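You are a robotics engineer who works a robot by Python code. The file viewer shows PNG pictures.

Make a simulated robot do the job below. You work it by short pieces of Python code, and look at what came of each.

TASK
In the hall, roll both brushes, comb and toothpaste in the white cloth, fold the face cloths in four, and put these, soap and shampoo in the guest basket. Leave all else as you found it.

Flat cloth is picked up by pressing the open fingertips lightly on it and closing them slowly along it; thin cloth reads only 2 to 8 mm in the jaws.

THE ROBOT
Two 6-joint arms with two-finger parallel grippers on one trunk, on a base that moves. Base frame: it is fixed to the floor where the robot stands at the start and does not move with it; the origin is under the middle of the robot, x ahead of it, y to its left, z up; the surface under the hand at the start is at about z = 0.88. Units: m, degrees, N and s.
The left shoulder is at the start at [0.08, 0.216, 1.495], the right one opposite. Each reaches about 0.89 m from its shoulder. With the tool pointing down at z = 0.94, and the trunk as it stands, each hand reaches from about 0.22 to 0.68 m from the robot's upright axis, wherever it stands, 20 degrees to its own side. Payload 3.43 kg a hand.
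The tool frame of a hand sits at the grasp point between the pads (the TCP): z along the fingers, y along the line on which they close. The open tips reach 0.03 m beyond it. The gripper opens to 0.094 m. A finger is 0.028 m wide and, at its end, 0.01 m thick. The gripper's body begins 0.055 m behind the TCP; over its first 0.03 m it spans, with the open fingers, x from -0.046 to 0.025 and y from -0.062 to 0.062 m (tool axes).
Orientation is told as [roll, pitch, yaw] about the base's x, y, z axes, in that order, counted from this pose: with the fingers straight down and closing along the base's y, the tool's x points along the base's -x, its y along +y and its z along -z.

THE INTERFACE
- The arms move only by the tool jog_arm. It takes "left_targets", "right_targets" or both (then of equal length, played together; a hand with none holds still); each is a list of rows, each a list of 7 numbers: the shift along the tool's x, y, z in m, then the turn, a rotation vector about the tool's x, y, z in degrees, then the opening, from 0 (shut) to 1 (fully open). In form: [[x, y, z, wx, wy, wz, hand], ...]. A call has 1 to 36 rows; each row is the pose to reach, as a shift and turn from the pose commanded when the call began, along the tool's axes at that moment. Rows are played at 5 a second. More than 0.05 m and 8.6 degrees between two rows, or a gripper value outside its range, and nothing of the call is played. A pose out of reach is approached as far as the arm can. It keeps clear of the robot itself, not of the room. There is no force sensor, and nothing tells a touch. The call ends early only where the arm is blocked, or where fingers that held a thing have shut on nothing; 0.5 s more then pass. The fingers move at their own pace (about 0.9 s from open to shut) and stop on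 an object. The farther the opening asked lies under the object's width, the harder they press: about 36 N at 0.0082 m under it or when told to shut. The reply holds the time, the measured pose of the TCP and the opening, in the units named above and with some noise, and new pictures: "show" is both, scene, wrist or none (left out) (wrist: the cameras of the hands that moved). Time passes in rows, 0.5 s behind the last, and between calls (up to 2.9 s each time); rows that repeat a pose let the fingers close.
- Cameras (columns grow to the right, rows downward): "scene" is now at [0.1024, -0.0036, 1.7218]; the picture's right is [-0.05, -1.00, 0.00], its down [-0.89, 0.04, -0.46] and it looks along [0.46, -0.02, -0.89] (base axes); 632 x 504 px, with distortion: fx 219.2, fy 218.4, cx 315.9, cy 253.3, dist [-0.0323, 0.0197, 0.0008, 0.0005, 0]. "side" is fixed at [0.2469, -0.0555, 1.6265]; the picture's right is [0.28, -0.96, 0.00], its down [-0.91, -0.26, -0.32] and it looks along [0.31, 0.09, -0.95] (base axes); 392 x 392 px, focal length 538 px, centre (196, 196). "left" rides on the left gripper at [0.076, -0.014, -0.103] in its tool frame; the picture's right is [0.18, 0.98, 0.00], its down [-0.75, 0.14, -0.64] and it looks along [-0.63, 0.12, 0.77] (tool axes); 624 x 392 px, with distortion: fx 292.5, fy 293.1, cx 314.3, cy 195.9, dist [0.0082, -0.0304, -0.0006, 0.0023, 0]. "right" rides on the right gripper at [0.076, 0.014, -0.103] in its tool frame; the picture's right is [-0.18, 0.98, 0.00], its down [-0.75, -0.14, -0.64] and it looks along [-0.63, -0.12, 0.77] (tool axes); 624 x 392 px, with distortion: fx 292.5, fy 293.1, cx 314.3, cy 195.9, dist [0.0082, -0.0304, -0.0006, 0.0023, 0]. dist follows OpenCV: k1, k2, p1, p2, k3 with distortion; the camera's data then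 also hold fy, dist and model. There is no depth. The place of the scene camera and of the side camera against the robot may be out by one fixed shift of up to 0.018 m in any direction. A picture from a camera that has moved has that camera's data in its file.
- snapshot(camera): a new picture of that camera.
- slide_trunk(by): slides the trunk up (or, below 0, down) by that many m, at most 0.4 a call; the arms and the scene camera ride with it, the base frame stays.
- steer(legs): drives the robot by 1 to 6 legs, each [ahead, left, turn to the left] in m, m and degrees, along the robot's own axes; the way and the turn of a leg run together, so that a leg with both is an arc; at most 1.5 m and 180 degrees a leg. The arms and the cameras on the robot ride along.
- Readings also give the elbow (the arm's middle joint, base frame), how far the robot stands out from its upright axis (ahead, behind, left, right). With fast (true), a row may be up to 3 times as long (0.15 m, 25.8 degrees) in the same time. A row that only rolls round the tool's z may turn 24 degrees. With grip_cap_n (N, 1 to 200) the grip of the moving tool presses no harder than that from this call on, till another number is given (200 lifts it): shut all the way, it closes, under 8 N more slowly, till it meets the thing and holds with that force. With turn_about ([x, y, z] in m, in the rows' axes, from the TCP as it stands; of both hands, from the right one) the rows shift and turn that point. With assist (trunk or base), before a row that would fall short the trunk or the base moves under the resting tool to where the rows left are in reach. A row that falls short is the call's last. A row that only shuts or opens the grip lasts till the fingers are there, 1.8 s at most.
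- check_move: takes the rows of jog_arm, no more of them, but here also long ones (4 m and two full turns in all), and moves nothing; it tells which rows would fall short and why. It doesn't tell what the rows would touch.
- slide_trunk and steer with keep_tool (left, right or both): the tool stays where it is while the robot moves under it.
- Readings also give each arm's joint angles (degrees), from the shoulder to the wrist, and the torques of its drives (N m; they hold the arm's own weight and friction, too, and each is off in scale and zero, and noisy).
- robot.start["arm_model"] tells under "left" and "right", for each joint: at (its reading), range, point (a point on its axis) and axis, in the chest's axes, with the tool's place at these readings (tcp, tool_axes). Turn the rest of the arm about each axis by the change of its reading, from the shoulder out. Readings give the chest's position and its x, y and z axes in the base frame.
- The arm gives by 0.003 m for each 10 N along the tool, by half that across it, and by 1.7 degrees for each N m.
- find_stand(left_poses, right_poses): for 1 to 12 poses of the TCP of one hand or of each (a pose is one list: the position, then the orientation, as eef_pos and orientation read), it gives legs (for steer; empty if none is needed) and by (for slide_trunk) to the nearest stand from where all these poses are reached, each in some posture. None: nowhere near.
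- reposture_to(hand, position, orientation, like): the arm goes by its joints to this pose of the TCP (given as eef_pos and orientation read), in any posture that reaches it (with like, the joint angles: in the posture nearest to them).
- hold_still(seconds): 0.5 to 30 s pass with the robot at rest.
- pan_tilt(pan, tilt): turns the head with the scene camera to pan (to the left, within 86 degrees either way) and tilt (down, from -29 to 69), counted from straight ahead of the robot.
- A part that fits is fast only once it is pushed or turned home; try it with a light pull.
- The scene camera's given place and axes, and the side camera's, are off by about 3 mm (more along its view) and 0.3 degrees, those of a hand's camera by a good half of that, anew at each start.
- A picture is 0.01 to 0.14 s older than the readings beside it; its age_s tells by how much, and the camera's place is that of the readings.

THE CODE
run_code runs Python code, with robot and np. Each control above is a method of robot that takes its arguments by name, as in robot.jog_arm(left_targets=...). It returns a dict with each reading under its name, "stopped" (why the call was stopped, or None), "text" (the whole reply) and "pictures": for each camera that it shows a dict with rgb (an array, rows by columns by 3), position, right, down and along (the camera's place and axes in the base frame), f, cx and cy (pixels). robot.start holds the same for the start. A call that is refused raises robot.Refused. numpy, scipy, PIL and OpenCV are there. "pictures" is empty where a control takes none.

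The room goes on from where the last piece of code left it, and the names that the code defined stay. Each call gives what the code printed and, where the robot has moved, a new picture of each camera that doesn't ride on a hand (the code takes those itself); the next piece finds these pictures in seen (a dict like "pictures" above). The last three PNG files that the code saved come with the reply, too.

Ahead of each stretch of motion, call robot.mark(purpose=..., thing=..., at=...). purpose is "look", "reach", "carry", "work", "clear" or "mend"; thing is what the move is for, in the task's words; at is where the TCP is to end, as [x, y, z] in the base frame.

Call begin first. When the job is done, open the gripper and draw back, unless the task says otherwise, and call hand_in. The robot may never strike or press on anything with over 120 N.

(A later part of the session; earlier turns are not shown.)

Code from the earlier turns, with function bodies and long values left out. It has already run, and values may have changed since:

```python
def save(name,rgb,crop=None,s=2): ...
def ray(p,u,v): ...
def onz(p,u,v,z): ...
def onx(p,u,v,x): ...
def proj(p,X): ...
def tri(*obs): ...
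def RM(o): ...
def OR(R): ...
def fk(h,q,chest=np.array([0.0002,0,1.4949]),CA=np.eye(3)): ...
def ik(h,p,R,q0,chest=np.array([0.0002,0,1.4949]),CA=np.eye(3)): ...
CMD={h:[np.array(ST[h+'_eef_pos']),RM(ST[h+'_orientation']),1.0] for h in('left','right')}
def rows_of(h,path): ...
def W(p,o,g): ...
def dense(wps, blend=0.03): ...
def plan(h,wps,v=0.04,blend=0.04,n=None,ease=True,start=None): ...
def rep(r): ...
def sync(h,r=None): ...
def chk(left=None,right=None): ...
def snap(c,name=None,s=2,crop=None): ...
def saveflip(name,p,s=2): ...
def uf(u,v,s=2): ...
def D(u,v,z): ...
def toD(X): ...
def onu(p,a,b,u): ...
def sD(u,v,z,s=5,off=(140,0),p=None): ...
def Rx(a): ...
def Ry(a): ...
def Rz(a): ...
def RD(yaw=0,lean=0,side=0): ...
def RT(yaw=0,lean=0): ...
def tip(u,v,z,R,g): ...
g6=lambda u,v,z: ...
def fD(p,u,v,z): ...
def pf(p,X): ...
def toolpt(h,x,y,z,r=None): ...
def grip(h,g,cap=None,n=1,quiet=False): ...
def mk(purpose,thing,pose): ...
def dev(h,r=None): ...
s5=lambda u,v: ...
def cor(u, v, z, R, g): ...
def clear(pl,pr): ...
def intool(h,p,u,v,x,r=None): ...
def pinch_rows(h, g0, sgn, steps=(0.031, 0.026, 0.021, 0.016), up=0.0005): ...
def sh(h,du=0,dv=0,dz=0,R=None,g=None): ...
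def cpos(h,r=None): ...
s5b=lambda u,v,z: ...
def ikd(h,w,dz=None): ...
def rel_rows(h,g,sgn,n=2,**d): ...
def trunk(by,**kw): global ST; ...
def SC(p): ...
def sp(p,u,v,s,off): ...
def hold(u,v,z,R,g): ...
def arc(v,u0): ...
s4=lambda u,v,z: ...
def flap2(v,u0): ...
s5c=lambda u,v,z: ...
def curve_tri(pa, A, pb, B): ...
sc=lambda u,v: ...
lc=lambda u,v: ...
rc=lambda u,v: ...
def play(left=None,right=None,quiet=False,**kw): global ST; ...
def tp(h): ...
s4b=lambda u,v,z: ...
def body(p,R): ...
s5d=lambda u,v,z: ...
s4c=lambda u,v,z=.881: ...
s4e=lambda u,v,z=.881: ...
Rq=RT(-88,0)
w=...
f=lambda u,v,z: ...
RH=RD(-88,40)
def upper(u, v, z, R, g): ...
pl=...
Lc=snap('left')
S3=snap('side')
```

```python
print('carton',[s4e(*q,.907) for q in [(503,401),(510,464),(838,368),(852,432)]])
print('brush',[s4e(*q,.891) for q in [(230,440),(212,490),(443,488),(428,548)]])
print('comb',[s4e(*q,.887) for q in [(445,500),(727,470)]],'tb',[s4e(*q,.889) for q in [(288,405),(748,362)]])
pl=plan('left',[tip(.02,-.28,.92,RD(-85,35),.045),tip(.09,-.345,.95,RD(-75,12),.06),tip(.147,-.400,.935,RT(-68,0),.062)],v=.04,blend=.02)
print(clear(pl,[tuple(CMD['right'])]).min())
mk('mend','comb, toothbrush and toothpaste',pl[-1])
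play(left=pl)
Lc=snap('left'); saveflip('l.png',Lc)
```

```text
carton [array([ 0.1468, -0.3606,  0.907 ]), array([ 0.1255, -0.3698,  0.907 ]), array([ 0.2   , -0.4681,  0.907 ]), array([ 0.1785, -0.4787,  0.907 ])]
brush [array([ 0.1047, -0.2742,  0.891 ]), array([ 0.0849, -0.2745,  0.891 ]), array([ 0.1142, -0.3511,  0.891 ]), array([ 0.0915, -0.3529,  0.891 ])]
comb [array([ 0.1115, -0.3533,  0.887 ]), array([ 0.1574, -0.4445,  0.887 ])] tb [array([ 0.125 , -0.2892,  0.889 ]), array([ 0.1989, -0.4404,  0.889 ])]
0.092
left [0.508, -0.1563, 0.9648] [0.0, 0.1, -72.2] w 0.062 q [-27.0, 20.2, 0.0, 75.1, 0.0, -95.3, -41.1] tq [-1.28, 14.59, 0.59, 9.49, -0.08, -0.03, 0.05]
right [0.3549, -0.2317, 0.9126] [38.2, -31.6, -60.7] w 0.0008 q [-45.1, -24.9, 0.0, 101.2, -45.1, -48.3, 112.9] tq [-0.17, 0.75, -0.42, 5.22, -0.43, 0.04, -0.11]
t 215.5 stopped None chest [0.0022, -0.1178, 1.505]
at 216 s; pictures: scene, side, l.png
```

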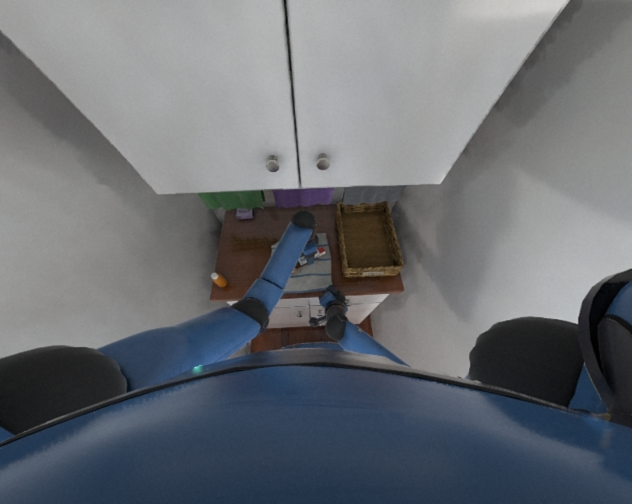

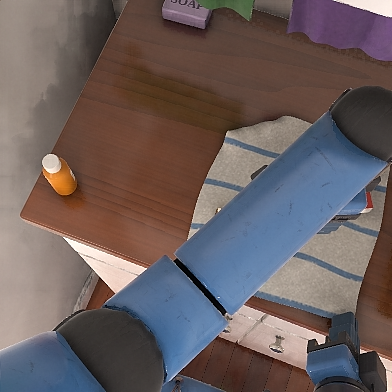

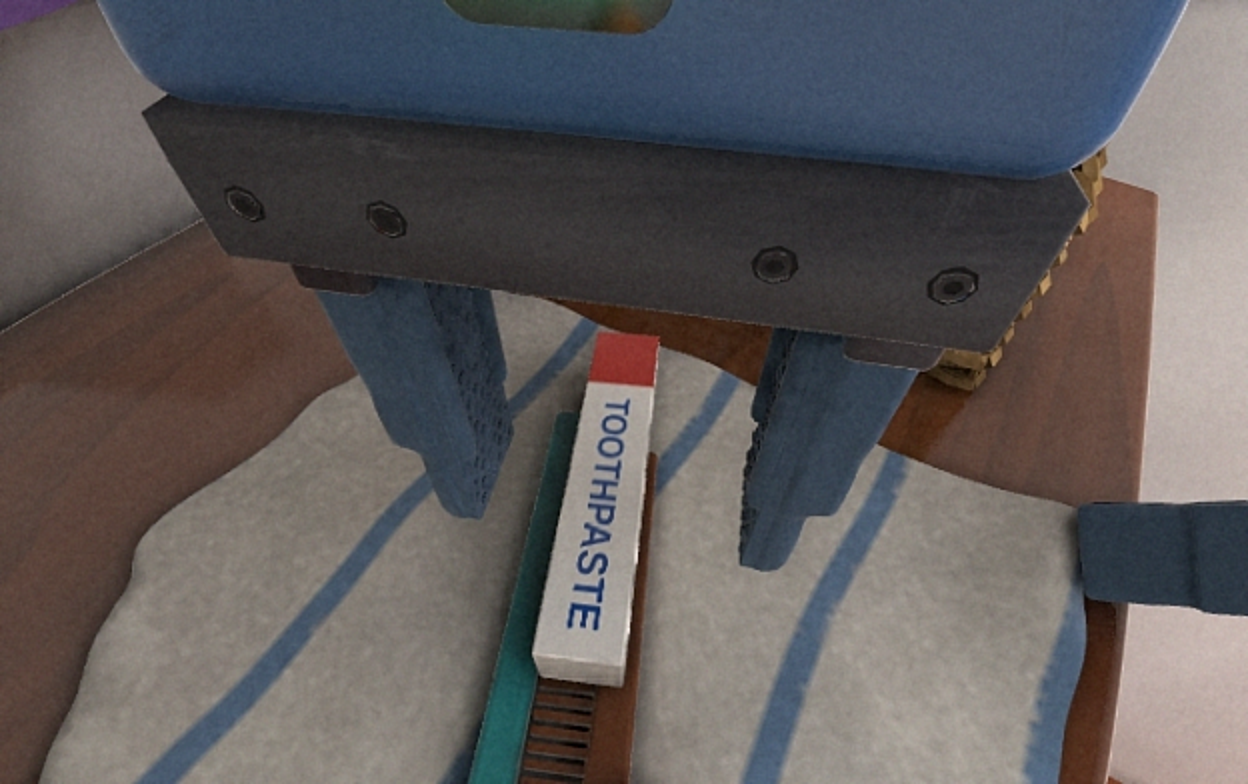

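```python
f=lambda u,v,z:fD(Lc,u,v,z)
A=[f(556,415,.889),f(472,780,.889)];B=[f(657,455,.887),f(629,780,.887)]
print(np.round(A,4),np.round(B,4),'carton',f(533,655,.907).round(4),f(625,665,.907).round(4),f(598,333,.907).round(4),f(659,337,.907).round(4))
d=(A[0]-A[1])[:2];d/=np.linalg.norm(d);d2=(B[0]-B[1])[:2];d2/=np.linalg.norm(d2);print(np.degrees(np.arctan2(d[0],-d[1])),np.degrees(np.arctan2(d2[0],-d2[1])))
d=(d+d2)/2;nn=np.array([-d[1],d[0]]);cl=(f(533,655,.907)+f(625,665,.907))[:2]/2
c=cl+d*.030; off=((A[0][:2]+A[1][:2]+B[0][:2]+B[1][:2])/4-c)@nn; c=c+nn*off
print(c,off,((A[0]+A[1]-B[0]-B[1])[:2]/2)@nn)
yw=np.degrees(np.arctan2(d[0],-d[1]))-90
pl=plan('left',[tip(c[0],c[1],.908,RT(yw,0),.056),tip(c[0],c[1],.8842,RT(yw,0),.054)],v=.02,blend=.008)
play(left=pl,quiet=True); print(dev('left'))
play(left=[(CMD['left'][0],CMD['left'][1],.046/.094)],quiet=True)
grip('left',0,cap=7)
Lc=snap('left'); saveflip('l.png',Lc)
```

```text
[[ 0.2    -0.4378  0.889 ]
 [ 0.1479 -0.3319  0.889 ]] [[ 0.1588 -0.4441  0.887 ]
 [ 0.1143 -0.3538  0.887 ]] carton [ 0.1488 -0.3614  0.907 ] [ 0.1275 -0.3722  0.907 ] [ 0.2007 -0.4685  0.907 ] [ 0.1796 -0.4794  0.907 ]
26.180145818397797 26.207219867407343
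[ 0.1552 -0.3918] 0.004277207904510454 0.03979202071742676
(array([ 0.2904, -0.0035, -0.6   ]), array([ 0.1,  0.2, -0.1]))
left [0.5167, -0.1486, 0.914] [-0.1, 0.2, -68.3] w 0.0417 q [-25.7, 22.1, 0.0, 63.0, -0.1, -85.3, -38.4] tq [-0.58, 14.88, 0.59, 8.83, -0.02, 0.06, 0.03]
right [0.3549, -0.2317, 0.9126] [38.2, -31.6, -60.7] w 0.0008 q [-45.1, -24.9, 0.0, 101.2, -45.0, -48.3, 112.9] tq [0.05, 1.56, -0.22, 4.95, -0.5, 0.12, -0.13]
t 222.7 stopped None chest [0.0022, -0.1178, 1.505]
at 223 s; pictures: scene, side, l.png
```

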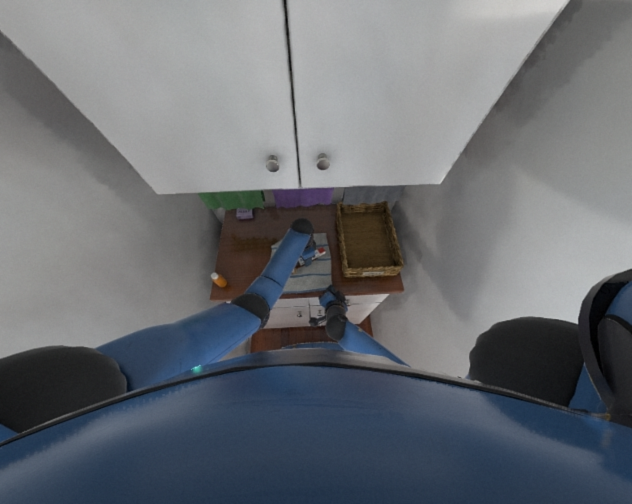

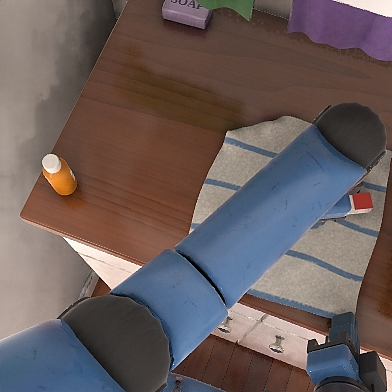

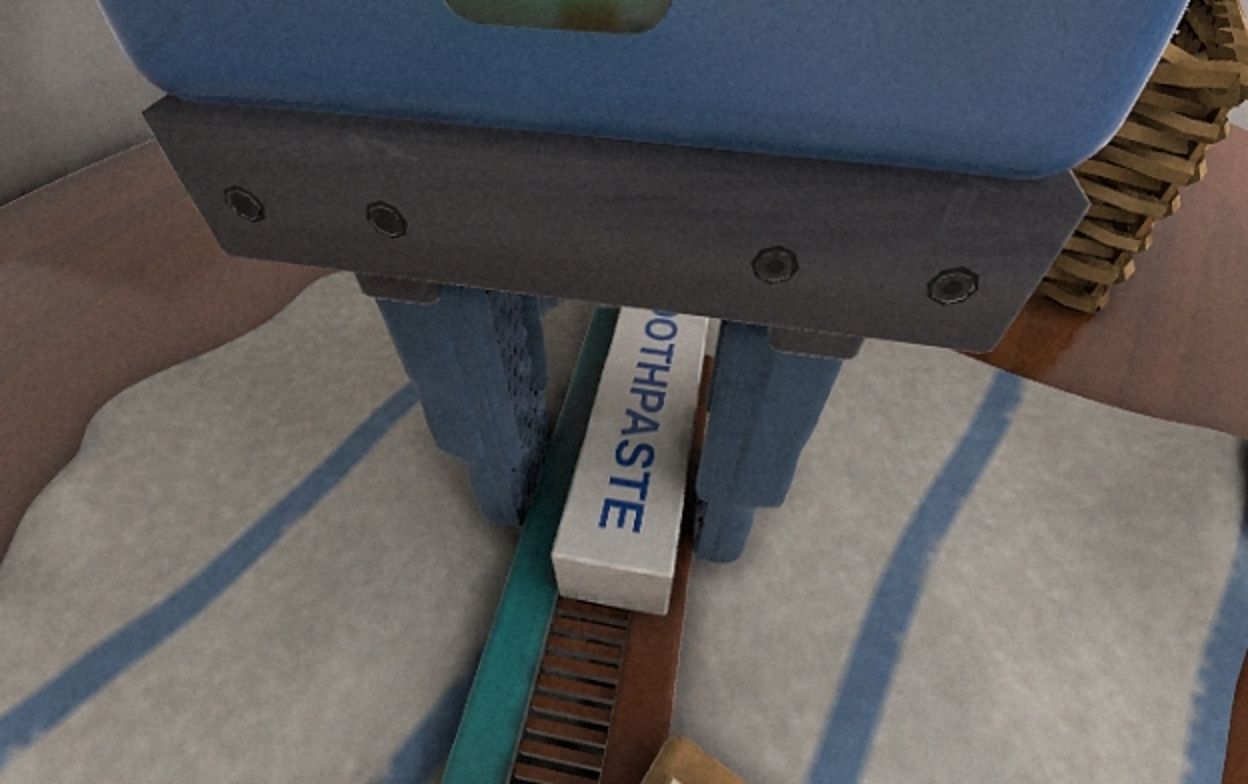

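```python
Rq=RT(-87.5,0)
w=[tip(.134,-.396,.8852,RT(-76,0),0),tip(.1105,-.392,.8852,Rq,0),tip(.110,-.386,.8846,Rq,0)]
pl=plan('left',w,v=.015,blend=.005); print(len(pl),clear(pl,[tuple(CMD['right'])]).min())
play(left=pl,quiet=True); print(dev('left'))
Lc=snap('left'); saveflip('l0.png',Lc)
grip('left',.052,quiet=True)
pl=plan('left',[tip(.110,-.386,.918,Rq,.052),tip(.102,-.30,.935,Rq,.045)],v=.035,blend=.012)
play(left=pl)
Lc=snap('left'); S3=snap('side')
saveflip('l.png',Lc); save('side.png',S3['rgb'],(160,100,392,350),4)
```

```text
11 0.085
(array([-0.3372, -0.1646, -0.5   ]), array([-0. , -0.1,  0. ]))
left [0.4699, -0.0528, 0.9648] [0.2, -0.2, -91.8] w 0.0456 q [-16.9, 6.7, 0.0, 93.6, 0.2, -100.1, -70.7] tq [-0.38, 11.23, 0.68, 9.06, -0.2, 0.0, 0.02]
right [0.355, -0.2317, 0.9126] [38.2, -31.6, -60.7] w 0.0008 q [-45.1, -24.9, 0.0, 101.2, -45.1, -48.3, 112.9] tq [-0.17, 1.19, -0.32, 5.09, -0.4, 0.05, -0.12]
t 230.1 stopped None chest [0.0022, -0.1178, 1.505]
at 230 s; pictures: scene, side, l0.png, l.png, side.png
```

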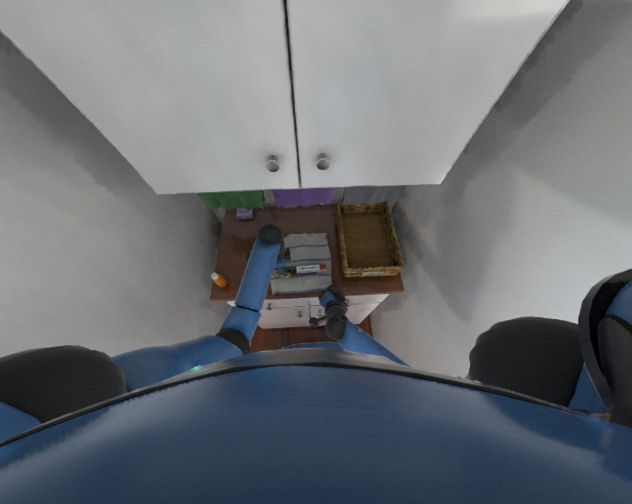

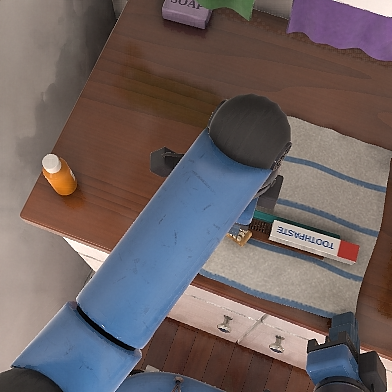

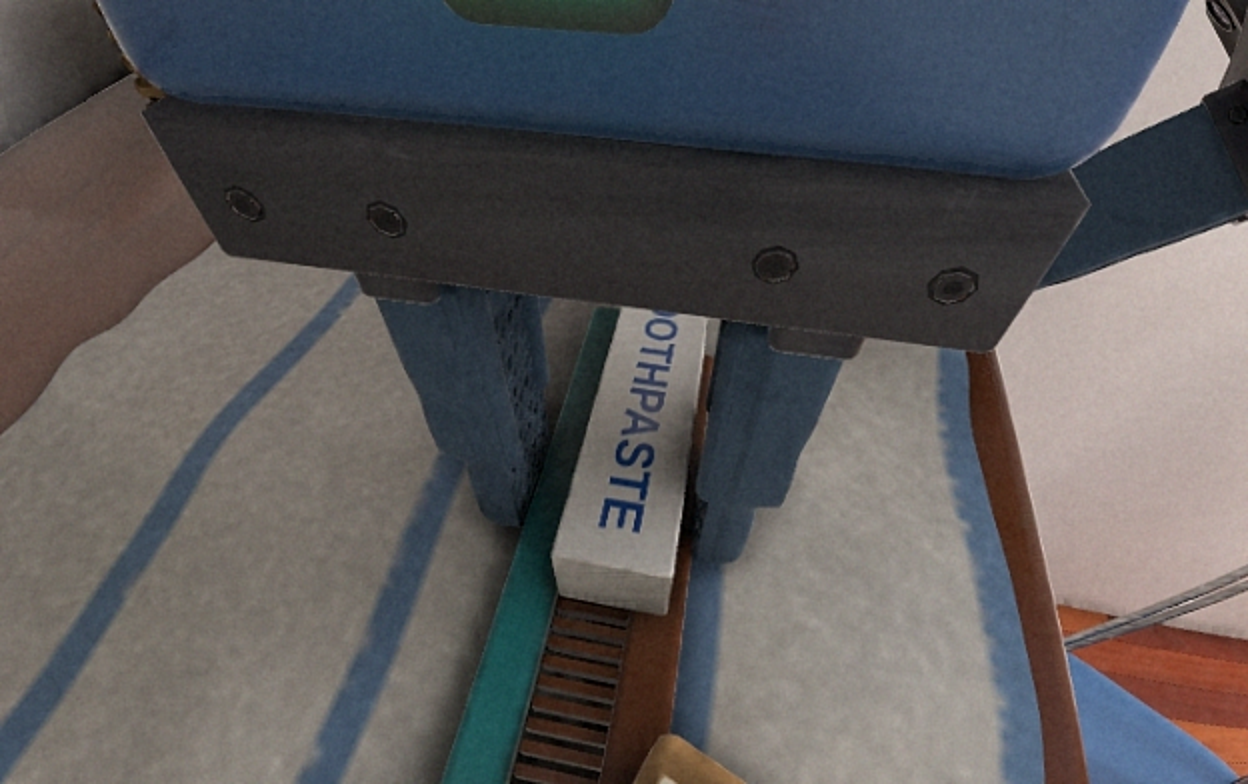

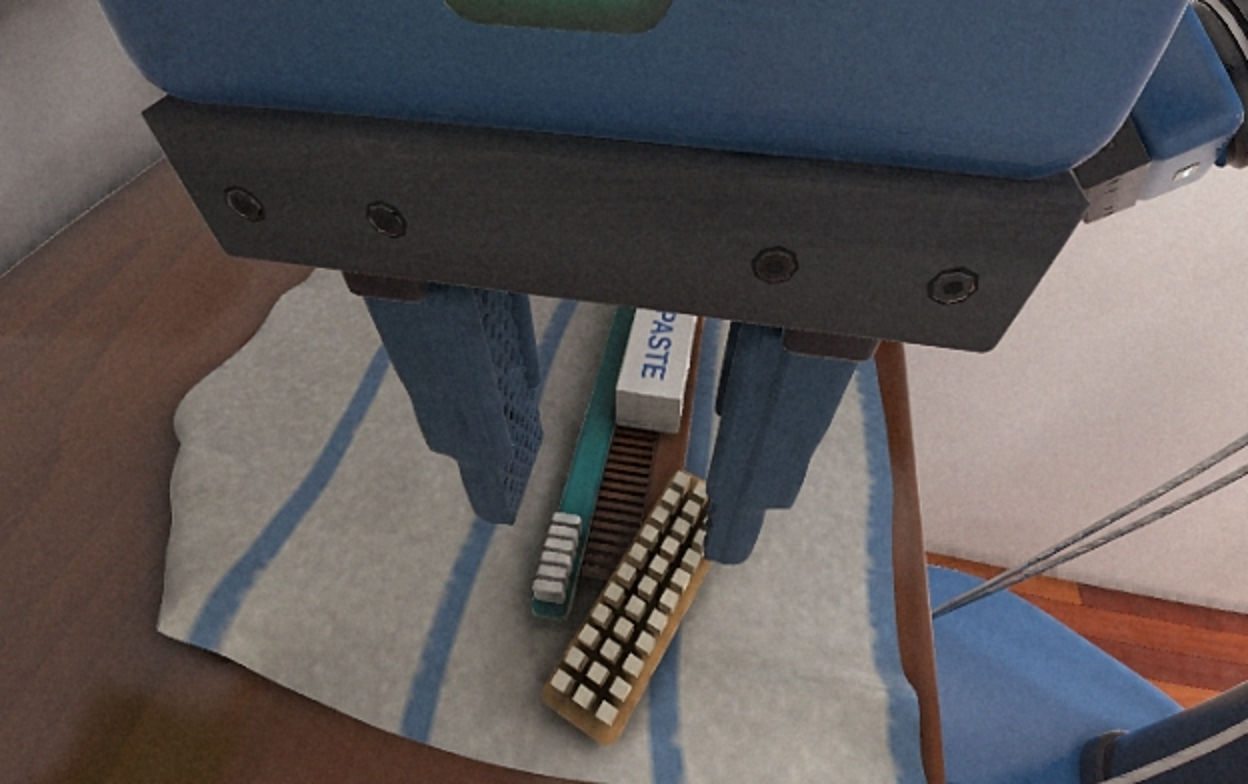

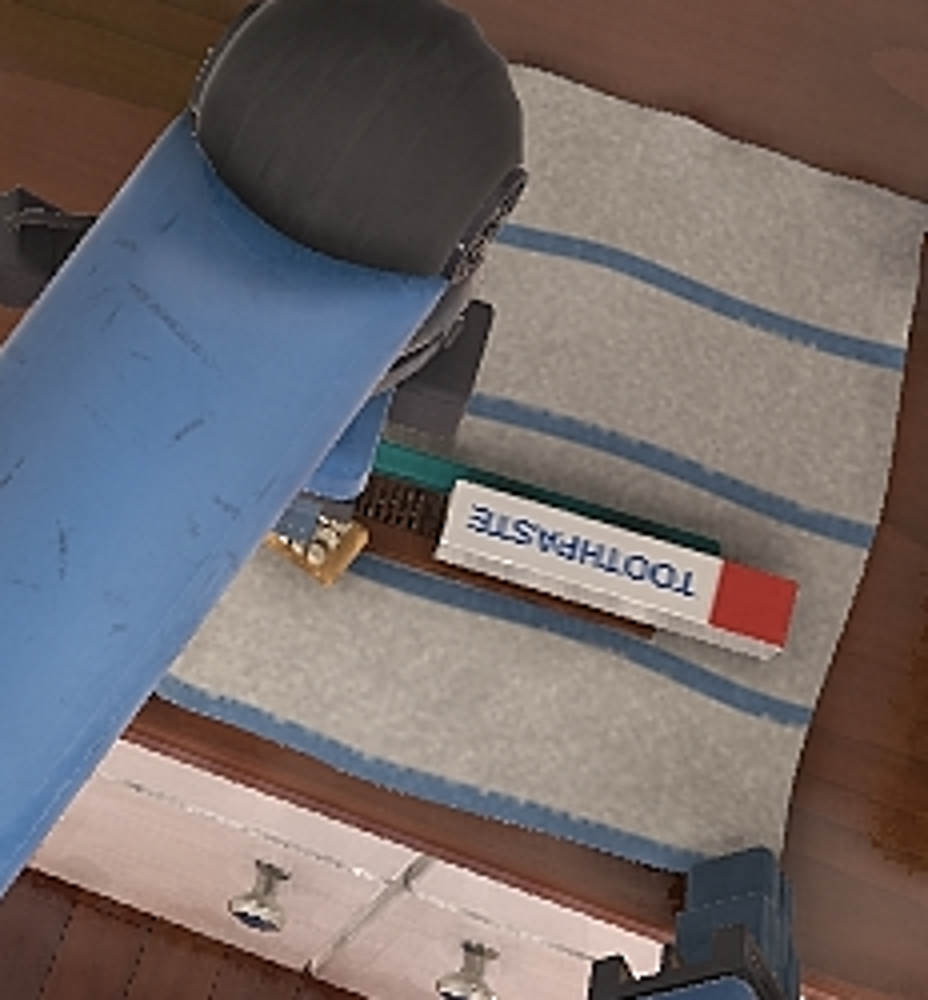

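```python
f=lambda u,v,z:fD(Lc,u,v,z)
a,b=f(543,697,.892),f(607,744,.892); ta,tb_=f(560,678,.902),f(680,477,.902); tc,td=f(606,712,.902),f(700,553,.902)
print(a.round(4),b.round(4),ta.round(4),tb_.round(4),tc.round(4),td.round(4))
print('carton L',f(616,391,.908).round(4),f(682,398,.908).round(4),'comb L',f(581,578,.888).round(4),'tb',f(532,612,.889).round(4),f(563,618,.889).round(4))
d=(tb_-ta)[:2];d/=np.linalg.norm(d);yw=np.degrees(np.arctan2(d[0],-d[1]))-90
c=(a+b)[:2]/2+d*.008; print(yw,c)
pl=plan('left',[tip(c[0],c[1],.915,RT(yw,0),.040),tip(c[0],c[1],.8885,RT(yw,0),.040)],v=.028,blend=.008)
mk('mend','nail brush',pl[-1])
play(left=pl,quiet=True); print(dev('left'))
grip('left',0,cap=15)
Lc=snap('left'); saveflip('l.png',Lc)
```

```text
[ 0.1134 -0.2578  0.892 ] [ 0.0939 -0.2509  0.892 ] [ 0.1089 -0.2611  0.902 ] [ 0.0882 -0.3283  0.902 ] [ 0.0953 -0.2561  0.902 ] [ 0.0782 -0.3036  0.902 ]
carton L [ 0.1159 -0.3544  0.908 ] [ 0.0926 -0.3566  0.908 ] comb L [ 0.1129 -0.2936  0.888 ] tb [ 0.1243 -0.2798  0.889 ] [ 0.1147 -0.2802  0.889 ]
-107.07567837301261 [ 0.1013 -0.262 ]
(array([ 0.3333, -0.1479,  0.5   ]), array([-0.1,  0. , -0.2]))
left [0.4721, -0.015, 0.9181] [-0.2, 0.0, -111.1] w 0.0242 q [-11.7, 5.4, 0.0, 86.8, -0.1, -92.4, -95.2] tq [-1.08, 9.64, 0.57, 9.62, -0.17, 0.16, 0.07]
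right [0.3549, -0.2317, 0.9126] [38.2, -31.6, -60.7] w 0.0008 q [-45.1, -24.9, 0.0, 101.2, -45.0, -48.3, 112.8] tq [0.51, 1.9, -0.37, 4.67, -0.52, 0.16, -0.11]
t 233.0 stopped None chest [0.0022, -0.1178, 1.505]
at 233 s; pictures: scene, side, l.png
```

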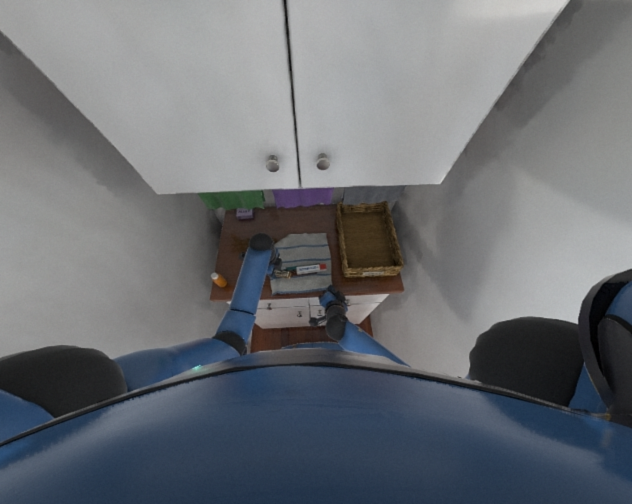

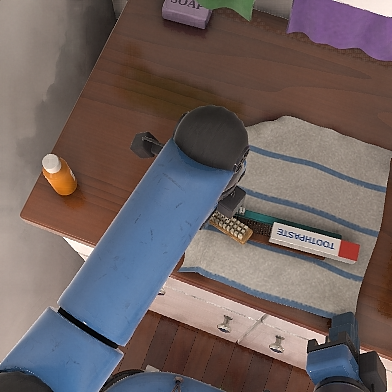

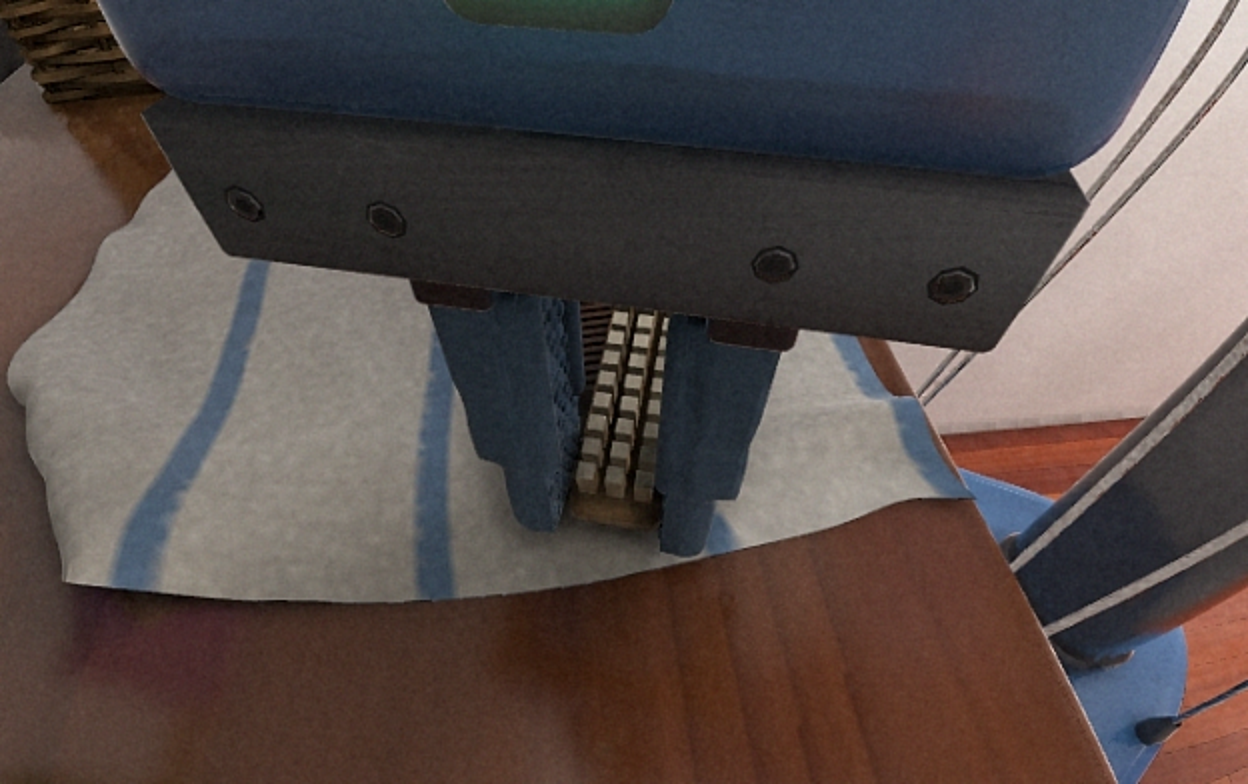

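```python
w=[tip(.1013,-.262,.902,RT(yw,0),0),tip(.100,-.275,.903,Rq,0),tip(.1003,-.2805,.8982,Rq,0)]
pl=plan('left',w,v=.02,blend=.005)
mk('mend','nail brush',pl[-1])
play(left=pl,quiet=True); print(dev('left'))
grip('left',.031,quiet=True)
pl=plan('left',[tip(.1003,-.279,.920,Rq,.031),tip(.05,-.275,.93,RD(-88,20),.04),upper(.024,-.277,.897,RH,.042)],v=.035,blend=.015)
mk('reach','white cloth',pl[-1])
play(left=pl)
Lc=snap('left'); S3=snap('side')
saveflip('l.png',Lc); save('side.png',S3['rgb'],(160,100,392,350),4)
```

```text
(array([-0.4871, -0.0057, -0.4   ]), array([-0.1,  0.1, -0.1]))
left [0.3588, -0.0217, 0.9064] [40.0, -1.2, -92.6] w 0.0413 q [-34.5, -27.8, 0.0, 105.5, -29.8, -47.2, -39.0] tq [-1.45, 0.41, 0.65, 9.55, -0.57, 0.51, 0.06]
right [0.3549, -0.2316, 0.9126] [38.2, -31.6, -60.7] w 0.0008 q [-45.1, -24.9, 0.0, 101.2, -45.1, -48.3, 112.9] tq [0.05, 1.21, -0.39, 4.93, -0.45, 0.1, -0.12]
t 238.2 stopped None chest [0.0021, -0.1177, 1.505]
at 238 s; pictures: scene, side, l.png, side.png
```

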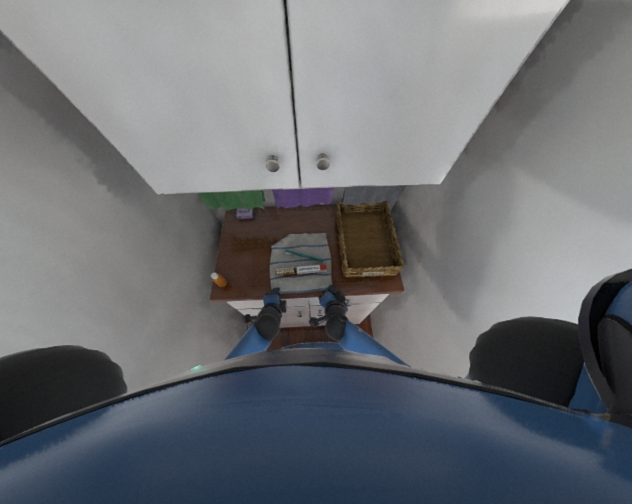

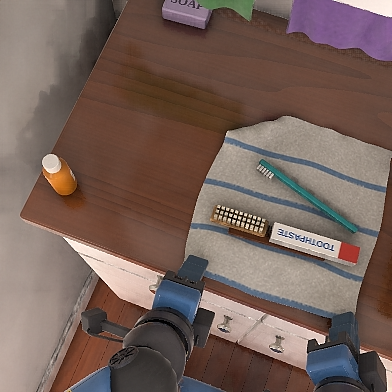

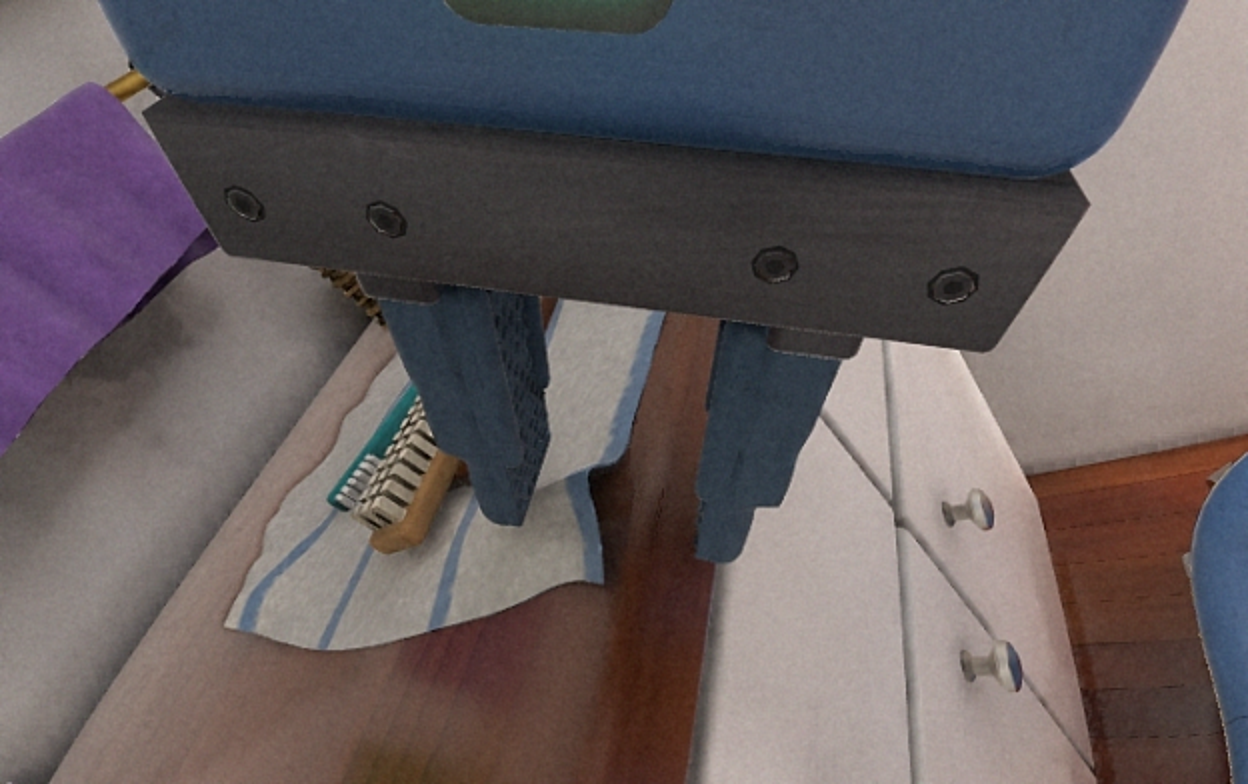

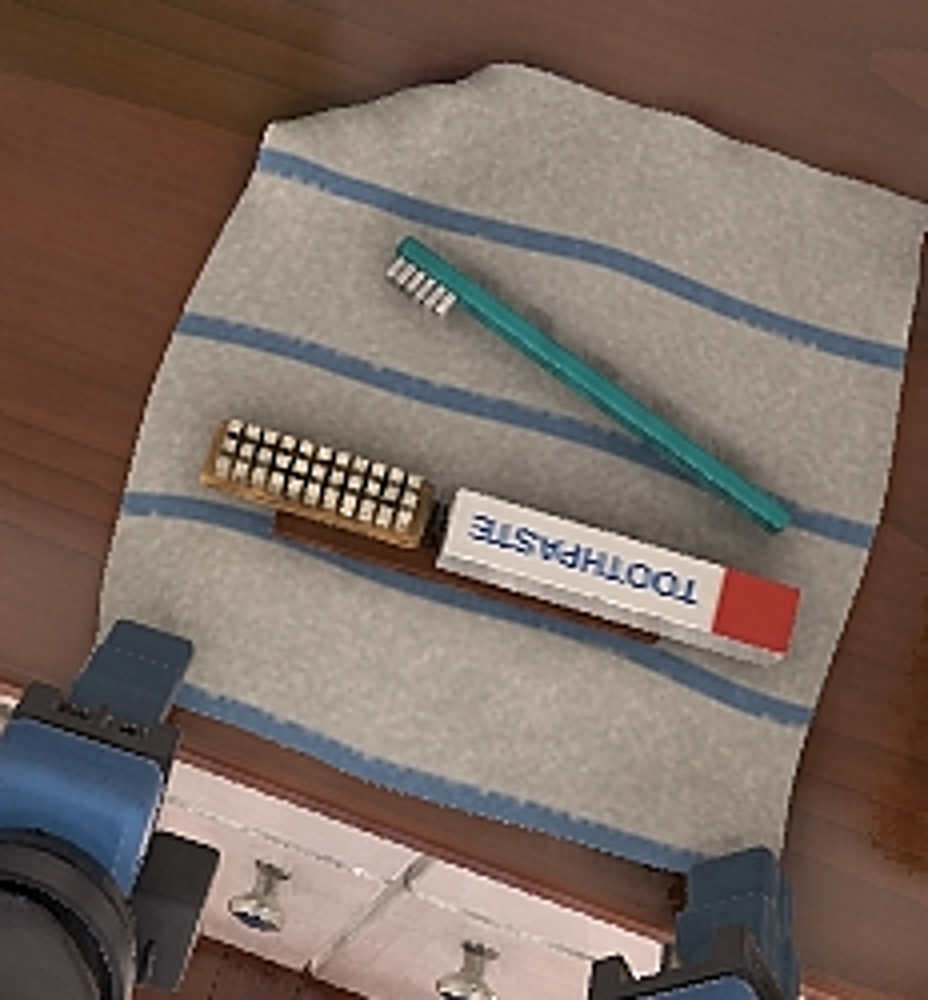

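```python
pl=plan('left',[upper(.026,-.277,.8802,RH,.044)],n=2)
mk('work','white cloth',pl[-1])
play(left=pl,quiet=True); print(dev('left'))
Lc0=snap('left')
pl=plan('left',[upper(.004,-.277,.8798,RH,.044)],n=4); pr=plan('right',[sh('right',du=-.020)],n=4)
play(left=pl,right=pr,quiet=True); print(dev('left'),dev('right'))
Lc=snap('left'); S3=snap('side')
saveflip('l0.png',Lc0); saveflip('l.png',Lc); save('side.png',S3['rgb'],(160,100,392,350),4)
```

```text
(array([ 0.4438, -0.2408,  0.3514]), array([ 0.1, -0. ,  0.2]))
(array([0.2561, 0.0966, 0.2514]), array([ 0.1, -0. ,  0.2])) (array([-0.1511,  1.0714,  1.1261]), array([ 0.1,  0. , -0.2]))
at 240 s; pictures: scene, side, l0.png, l.png, side.png
```

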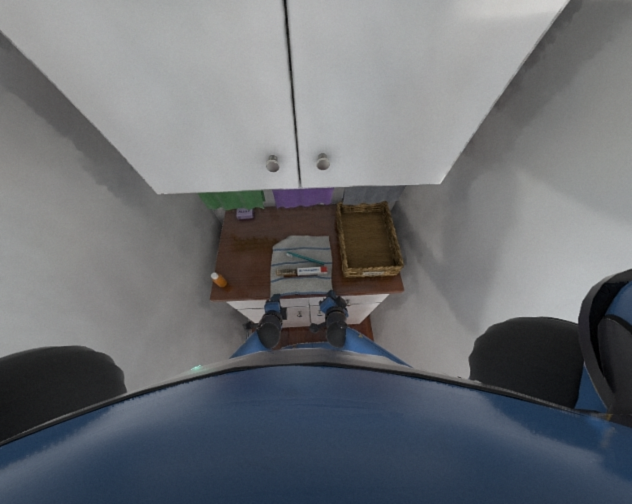

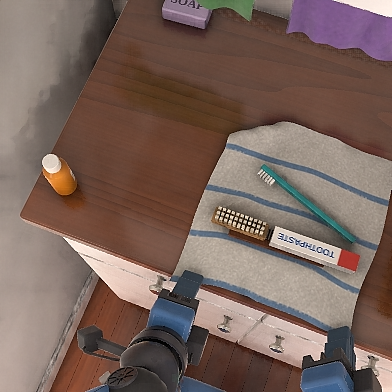

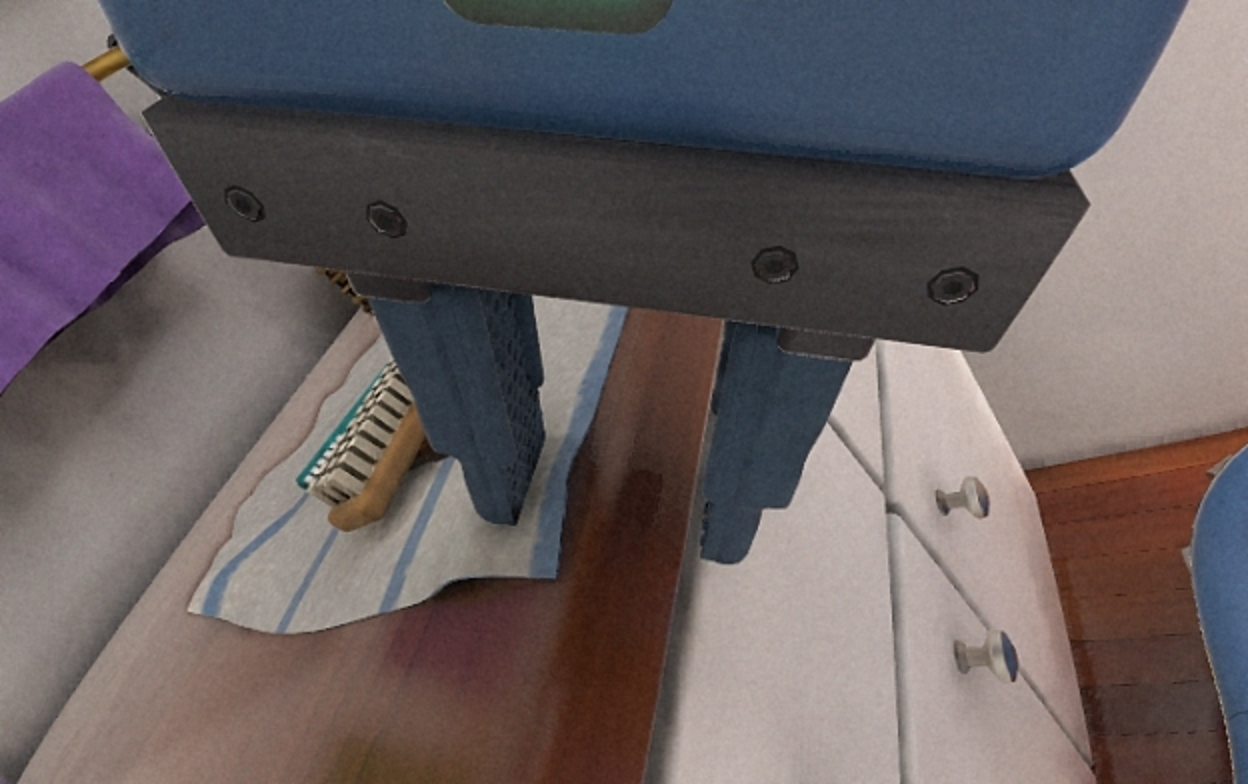

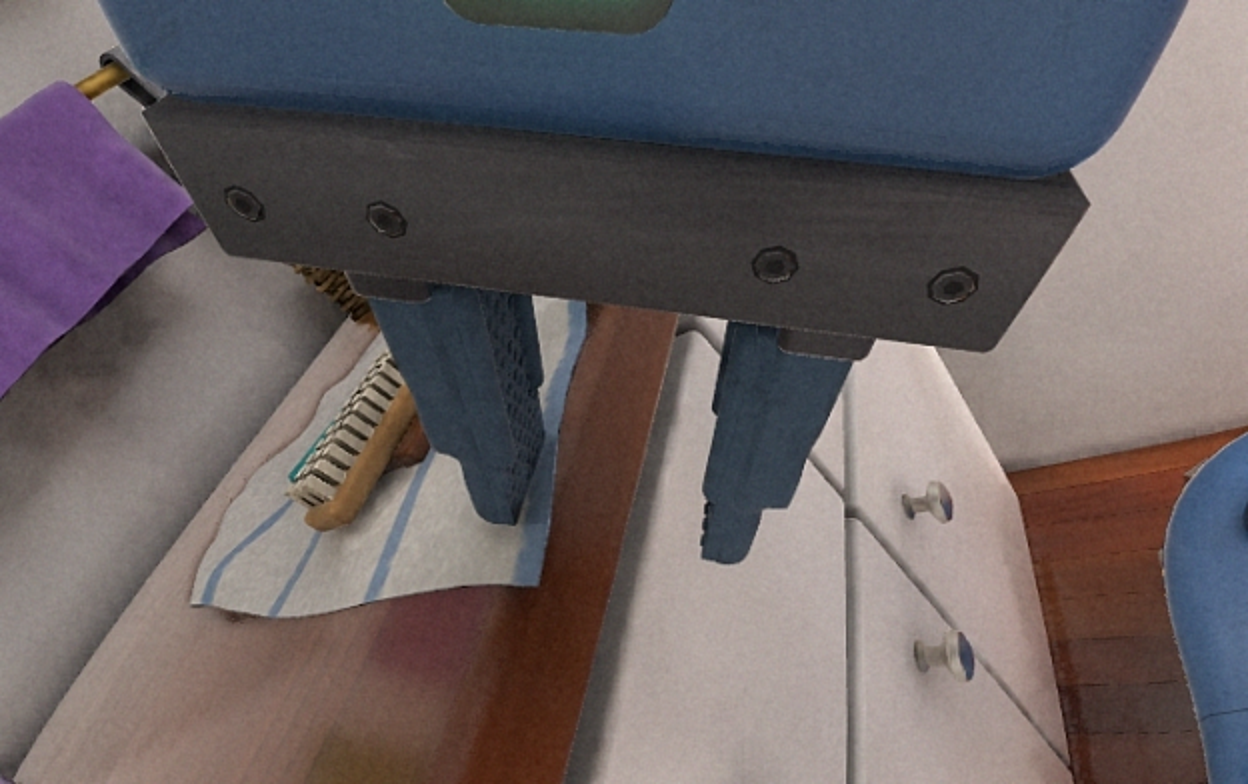

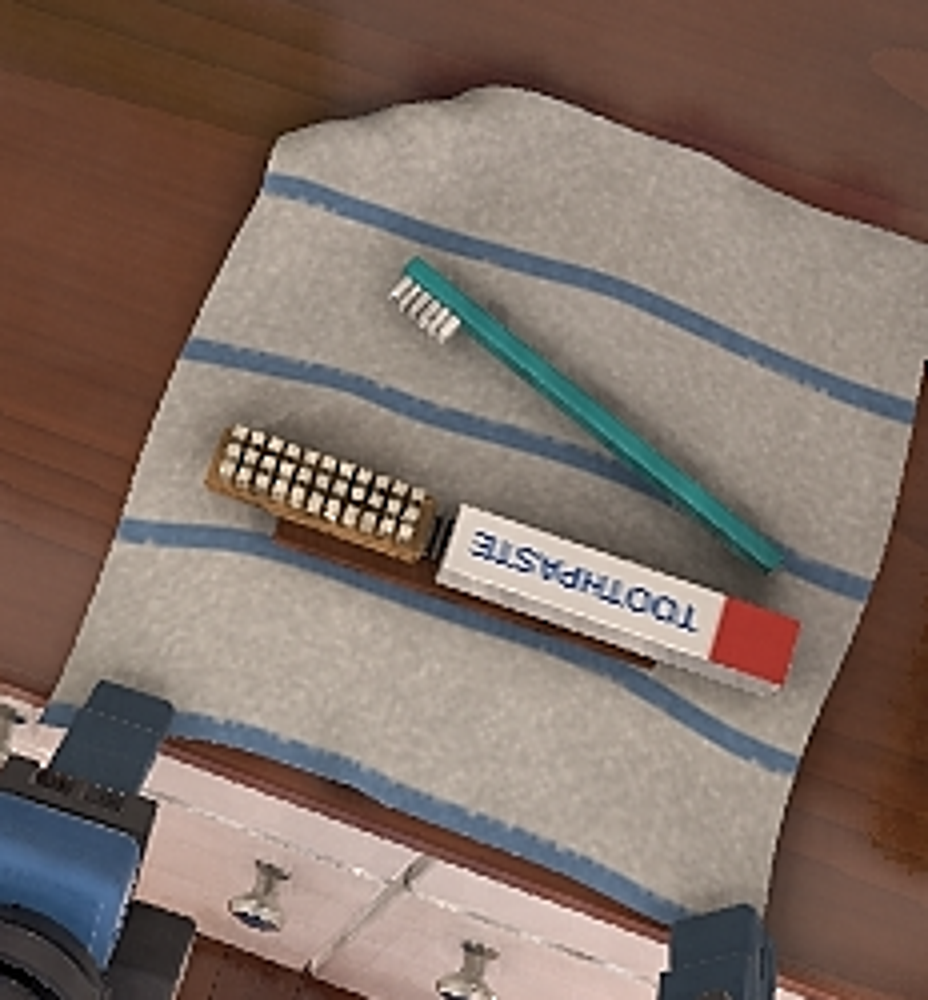

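```python
print('hem',[fD(Lc,*q,.881).round(4) for q in [(540,585),(553,480),(575,380)]])
pl=[upper(.005,-.277,.885,RH,.044),upper(.014,-.277,.885,RH,.044),upper(.014,-.277,.8785,RH,.044),upper(.013,-.277,.8782,RH,.044)]+plan('left',[upper(.003,-.277,.8780,RH,.044)],n=2,start=upper(.013,-.277,.8782,RH,.044))
play(left=pl,quiet=True); print(dev('left'))
Lc=snap('left'); saveflip('l0.png',Lc)
print(pf(Lc,np.array([D(u,-.262,.881) for u in(-.02,-.015,-.01,-.005,0,.005)])))
```

```text
hem [array([-0.0126, -0.2451,  0.881 ]), array([-0.0048, -0.2729,  0.881 ]), array([ 0.0009, -0.3086,  0.881 ])]
(array([ 0.6952, -0.447 ,  1.5514]), array([ 0.1, -0.3,  0.1]))
[[583. 510.]
 [567. 514.]
 [552. 517.]
 [537. 520.]
 [524. 524.]
 [510. 527.]]
at 242 s; pictures: scene, side, l0.png
```

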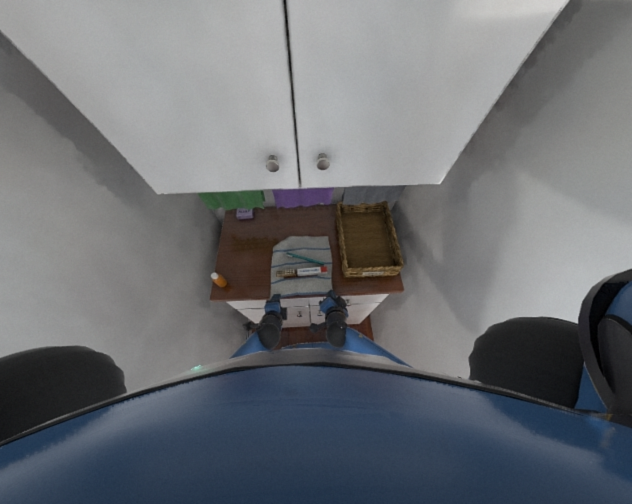

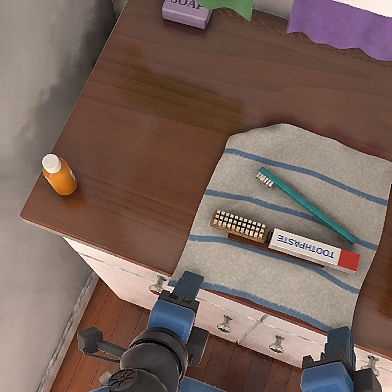

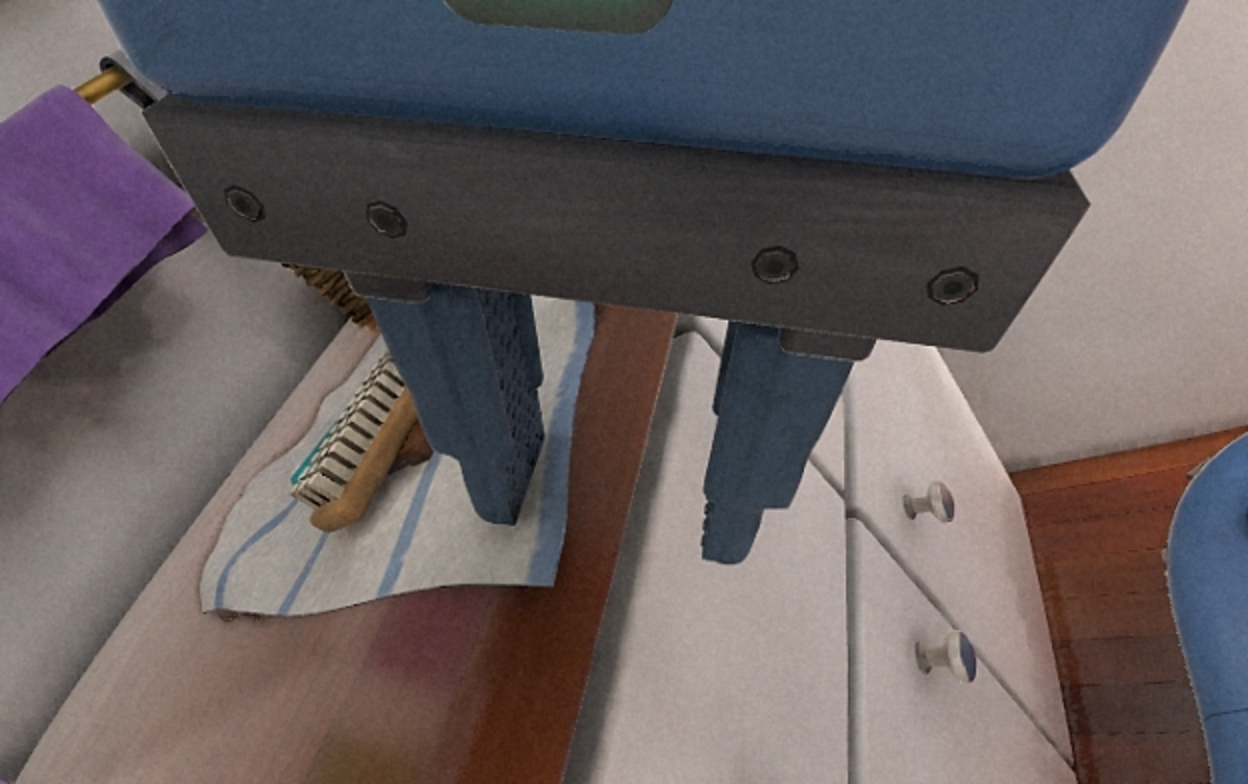

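```python
pl=[upper(.003,-.277,.8790,RH,.030),upper(.003,-.277,.8792,RH,.018),upper(.002,-.277,.8798,RH,.011)]
p,R,_=upper(.000,-.277,.8815,RH,.003)
pl+=[(p,R,0.0),(p,R,0.0)]
play(left=pl,grip_cap_n=25); print(dev('left'),tp('left'),tp('right'))
Lc=snap('left'); S3=snap('side')
saveflip('l.png',Lc); save('side.png',S3['rgb'],(160,100,392,350),4)
```

```text
left [0.3505, -0.0207, 0.9045] [39.9, -1.1, -92.8] w 0.0051 q [-36.0, -28.8, 0.0, 105.7, -31.0, -47.2, -36.9] tq [-0.9, -1.6, 0.55, 8.55, -0.43, 0.44, 0.06]
right [0.3352, -0.2301, 0.9122] [38.2, -31.6, -60.7] w 0.0008 q [-49.9, -26.8, 0.0, 102.3, -47.2, -51.1, 118.0] tq [0.13, 0.76, -0.18, 4.96, -0.57, 0.05, -0.1]
t 243.4 stopped None chest [0.0022, -0.1178, 1.5051]
(array([0.6427, 0.089 , 0.9823]), array([ 0.2,  0.1, -0. ])) [-0.0011 -0.2771  0.8805] [ 0.003 -0.488  0.891]
at 243 s; pictures: scene, side, l.png, side.png
```

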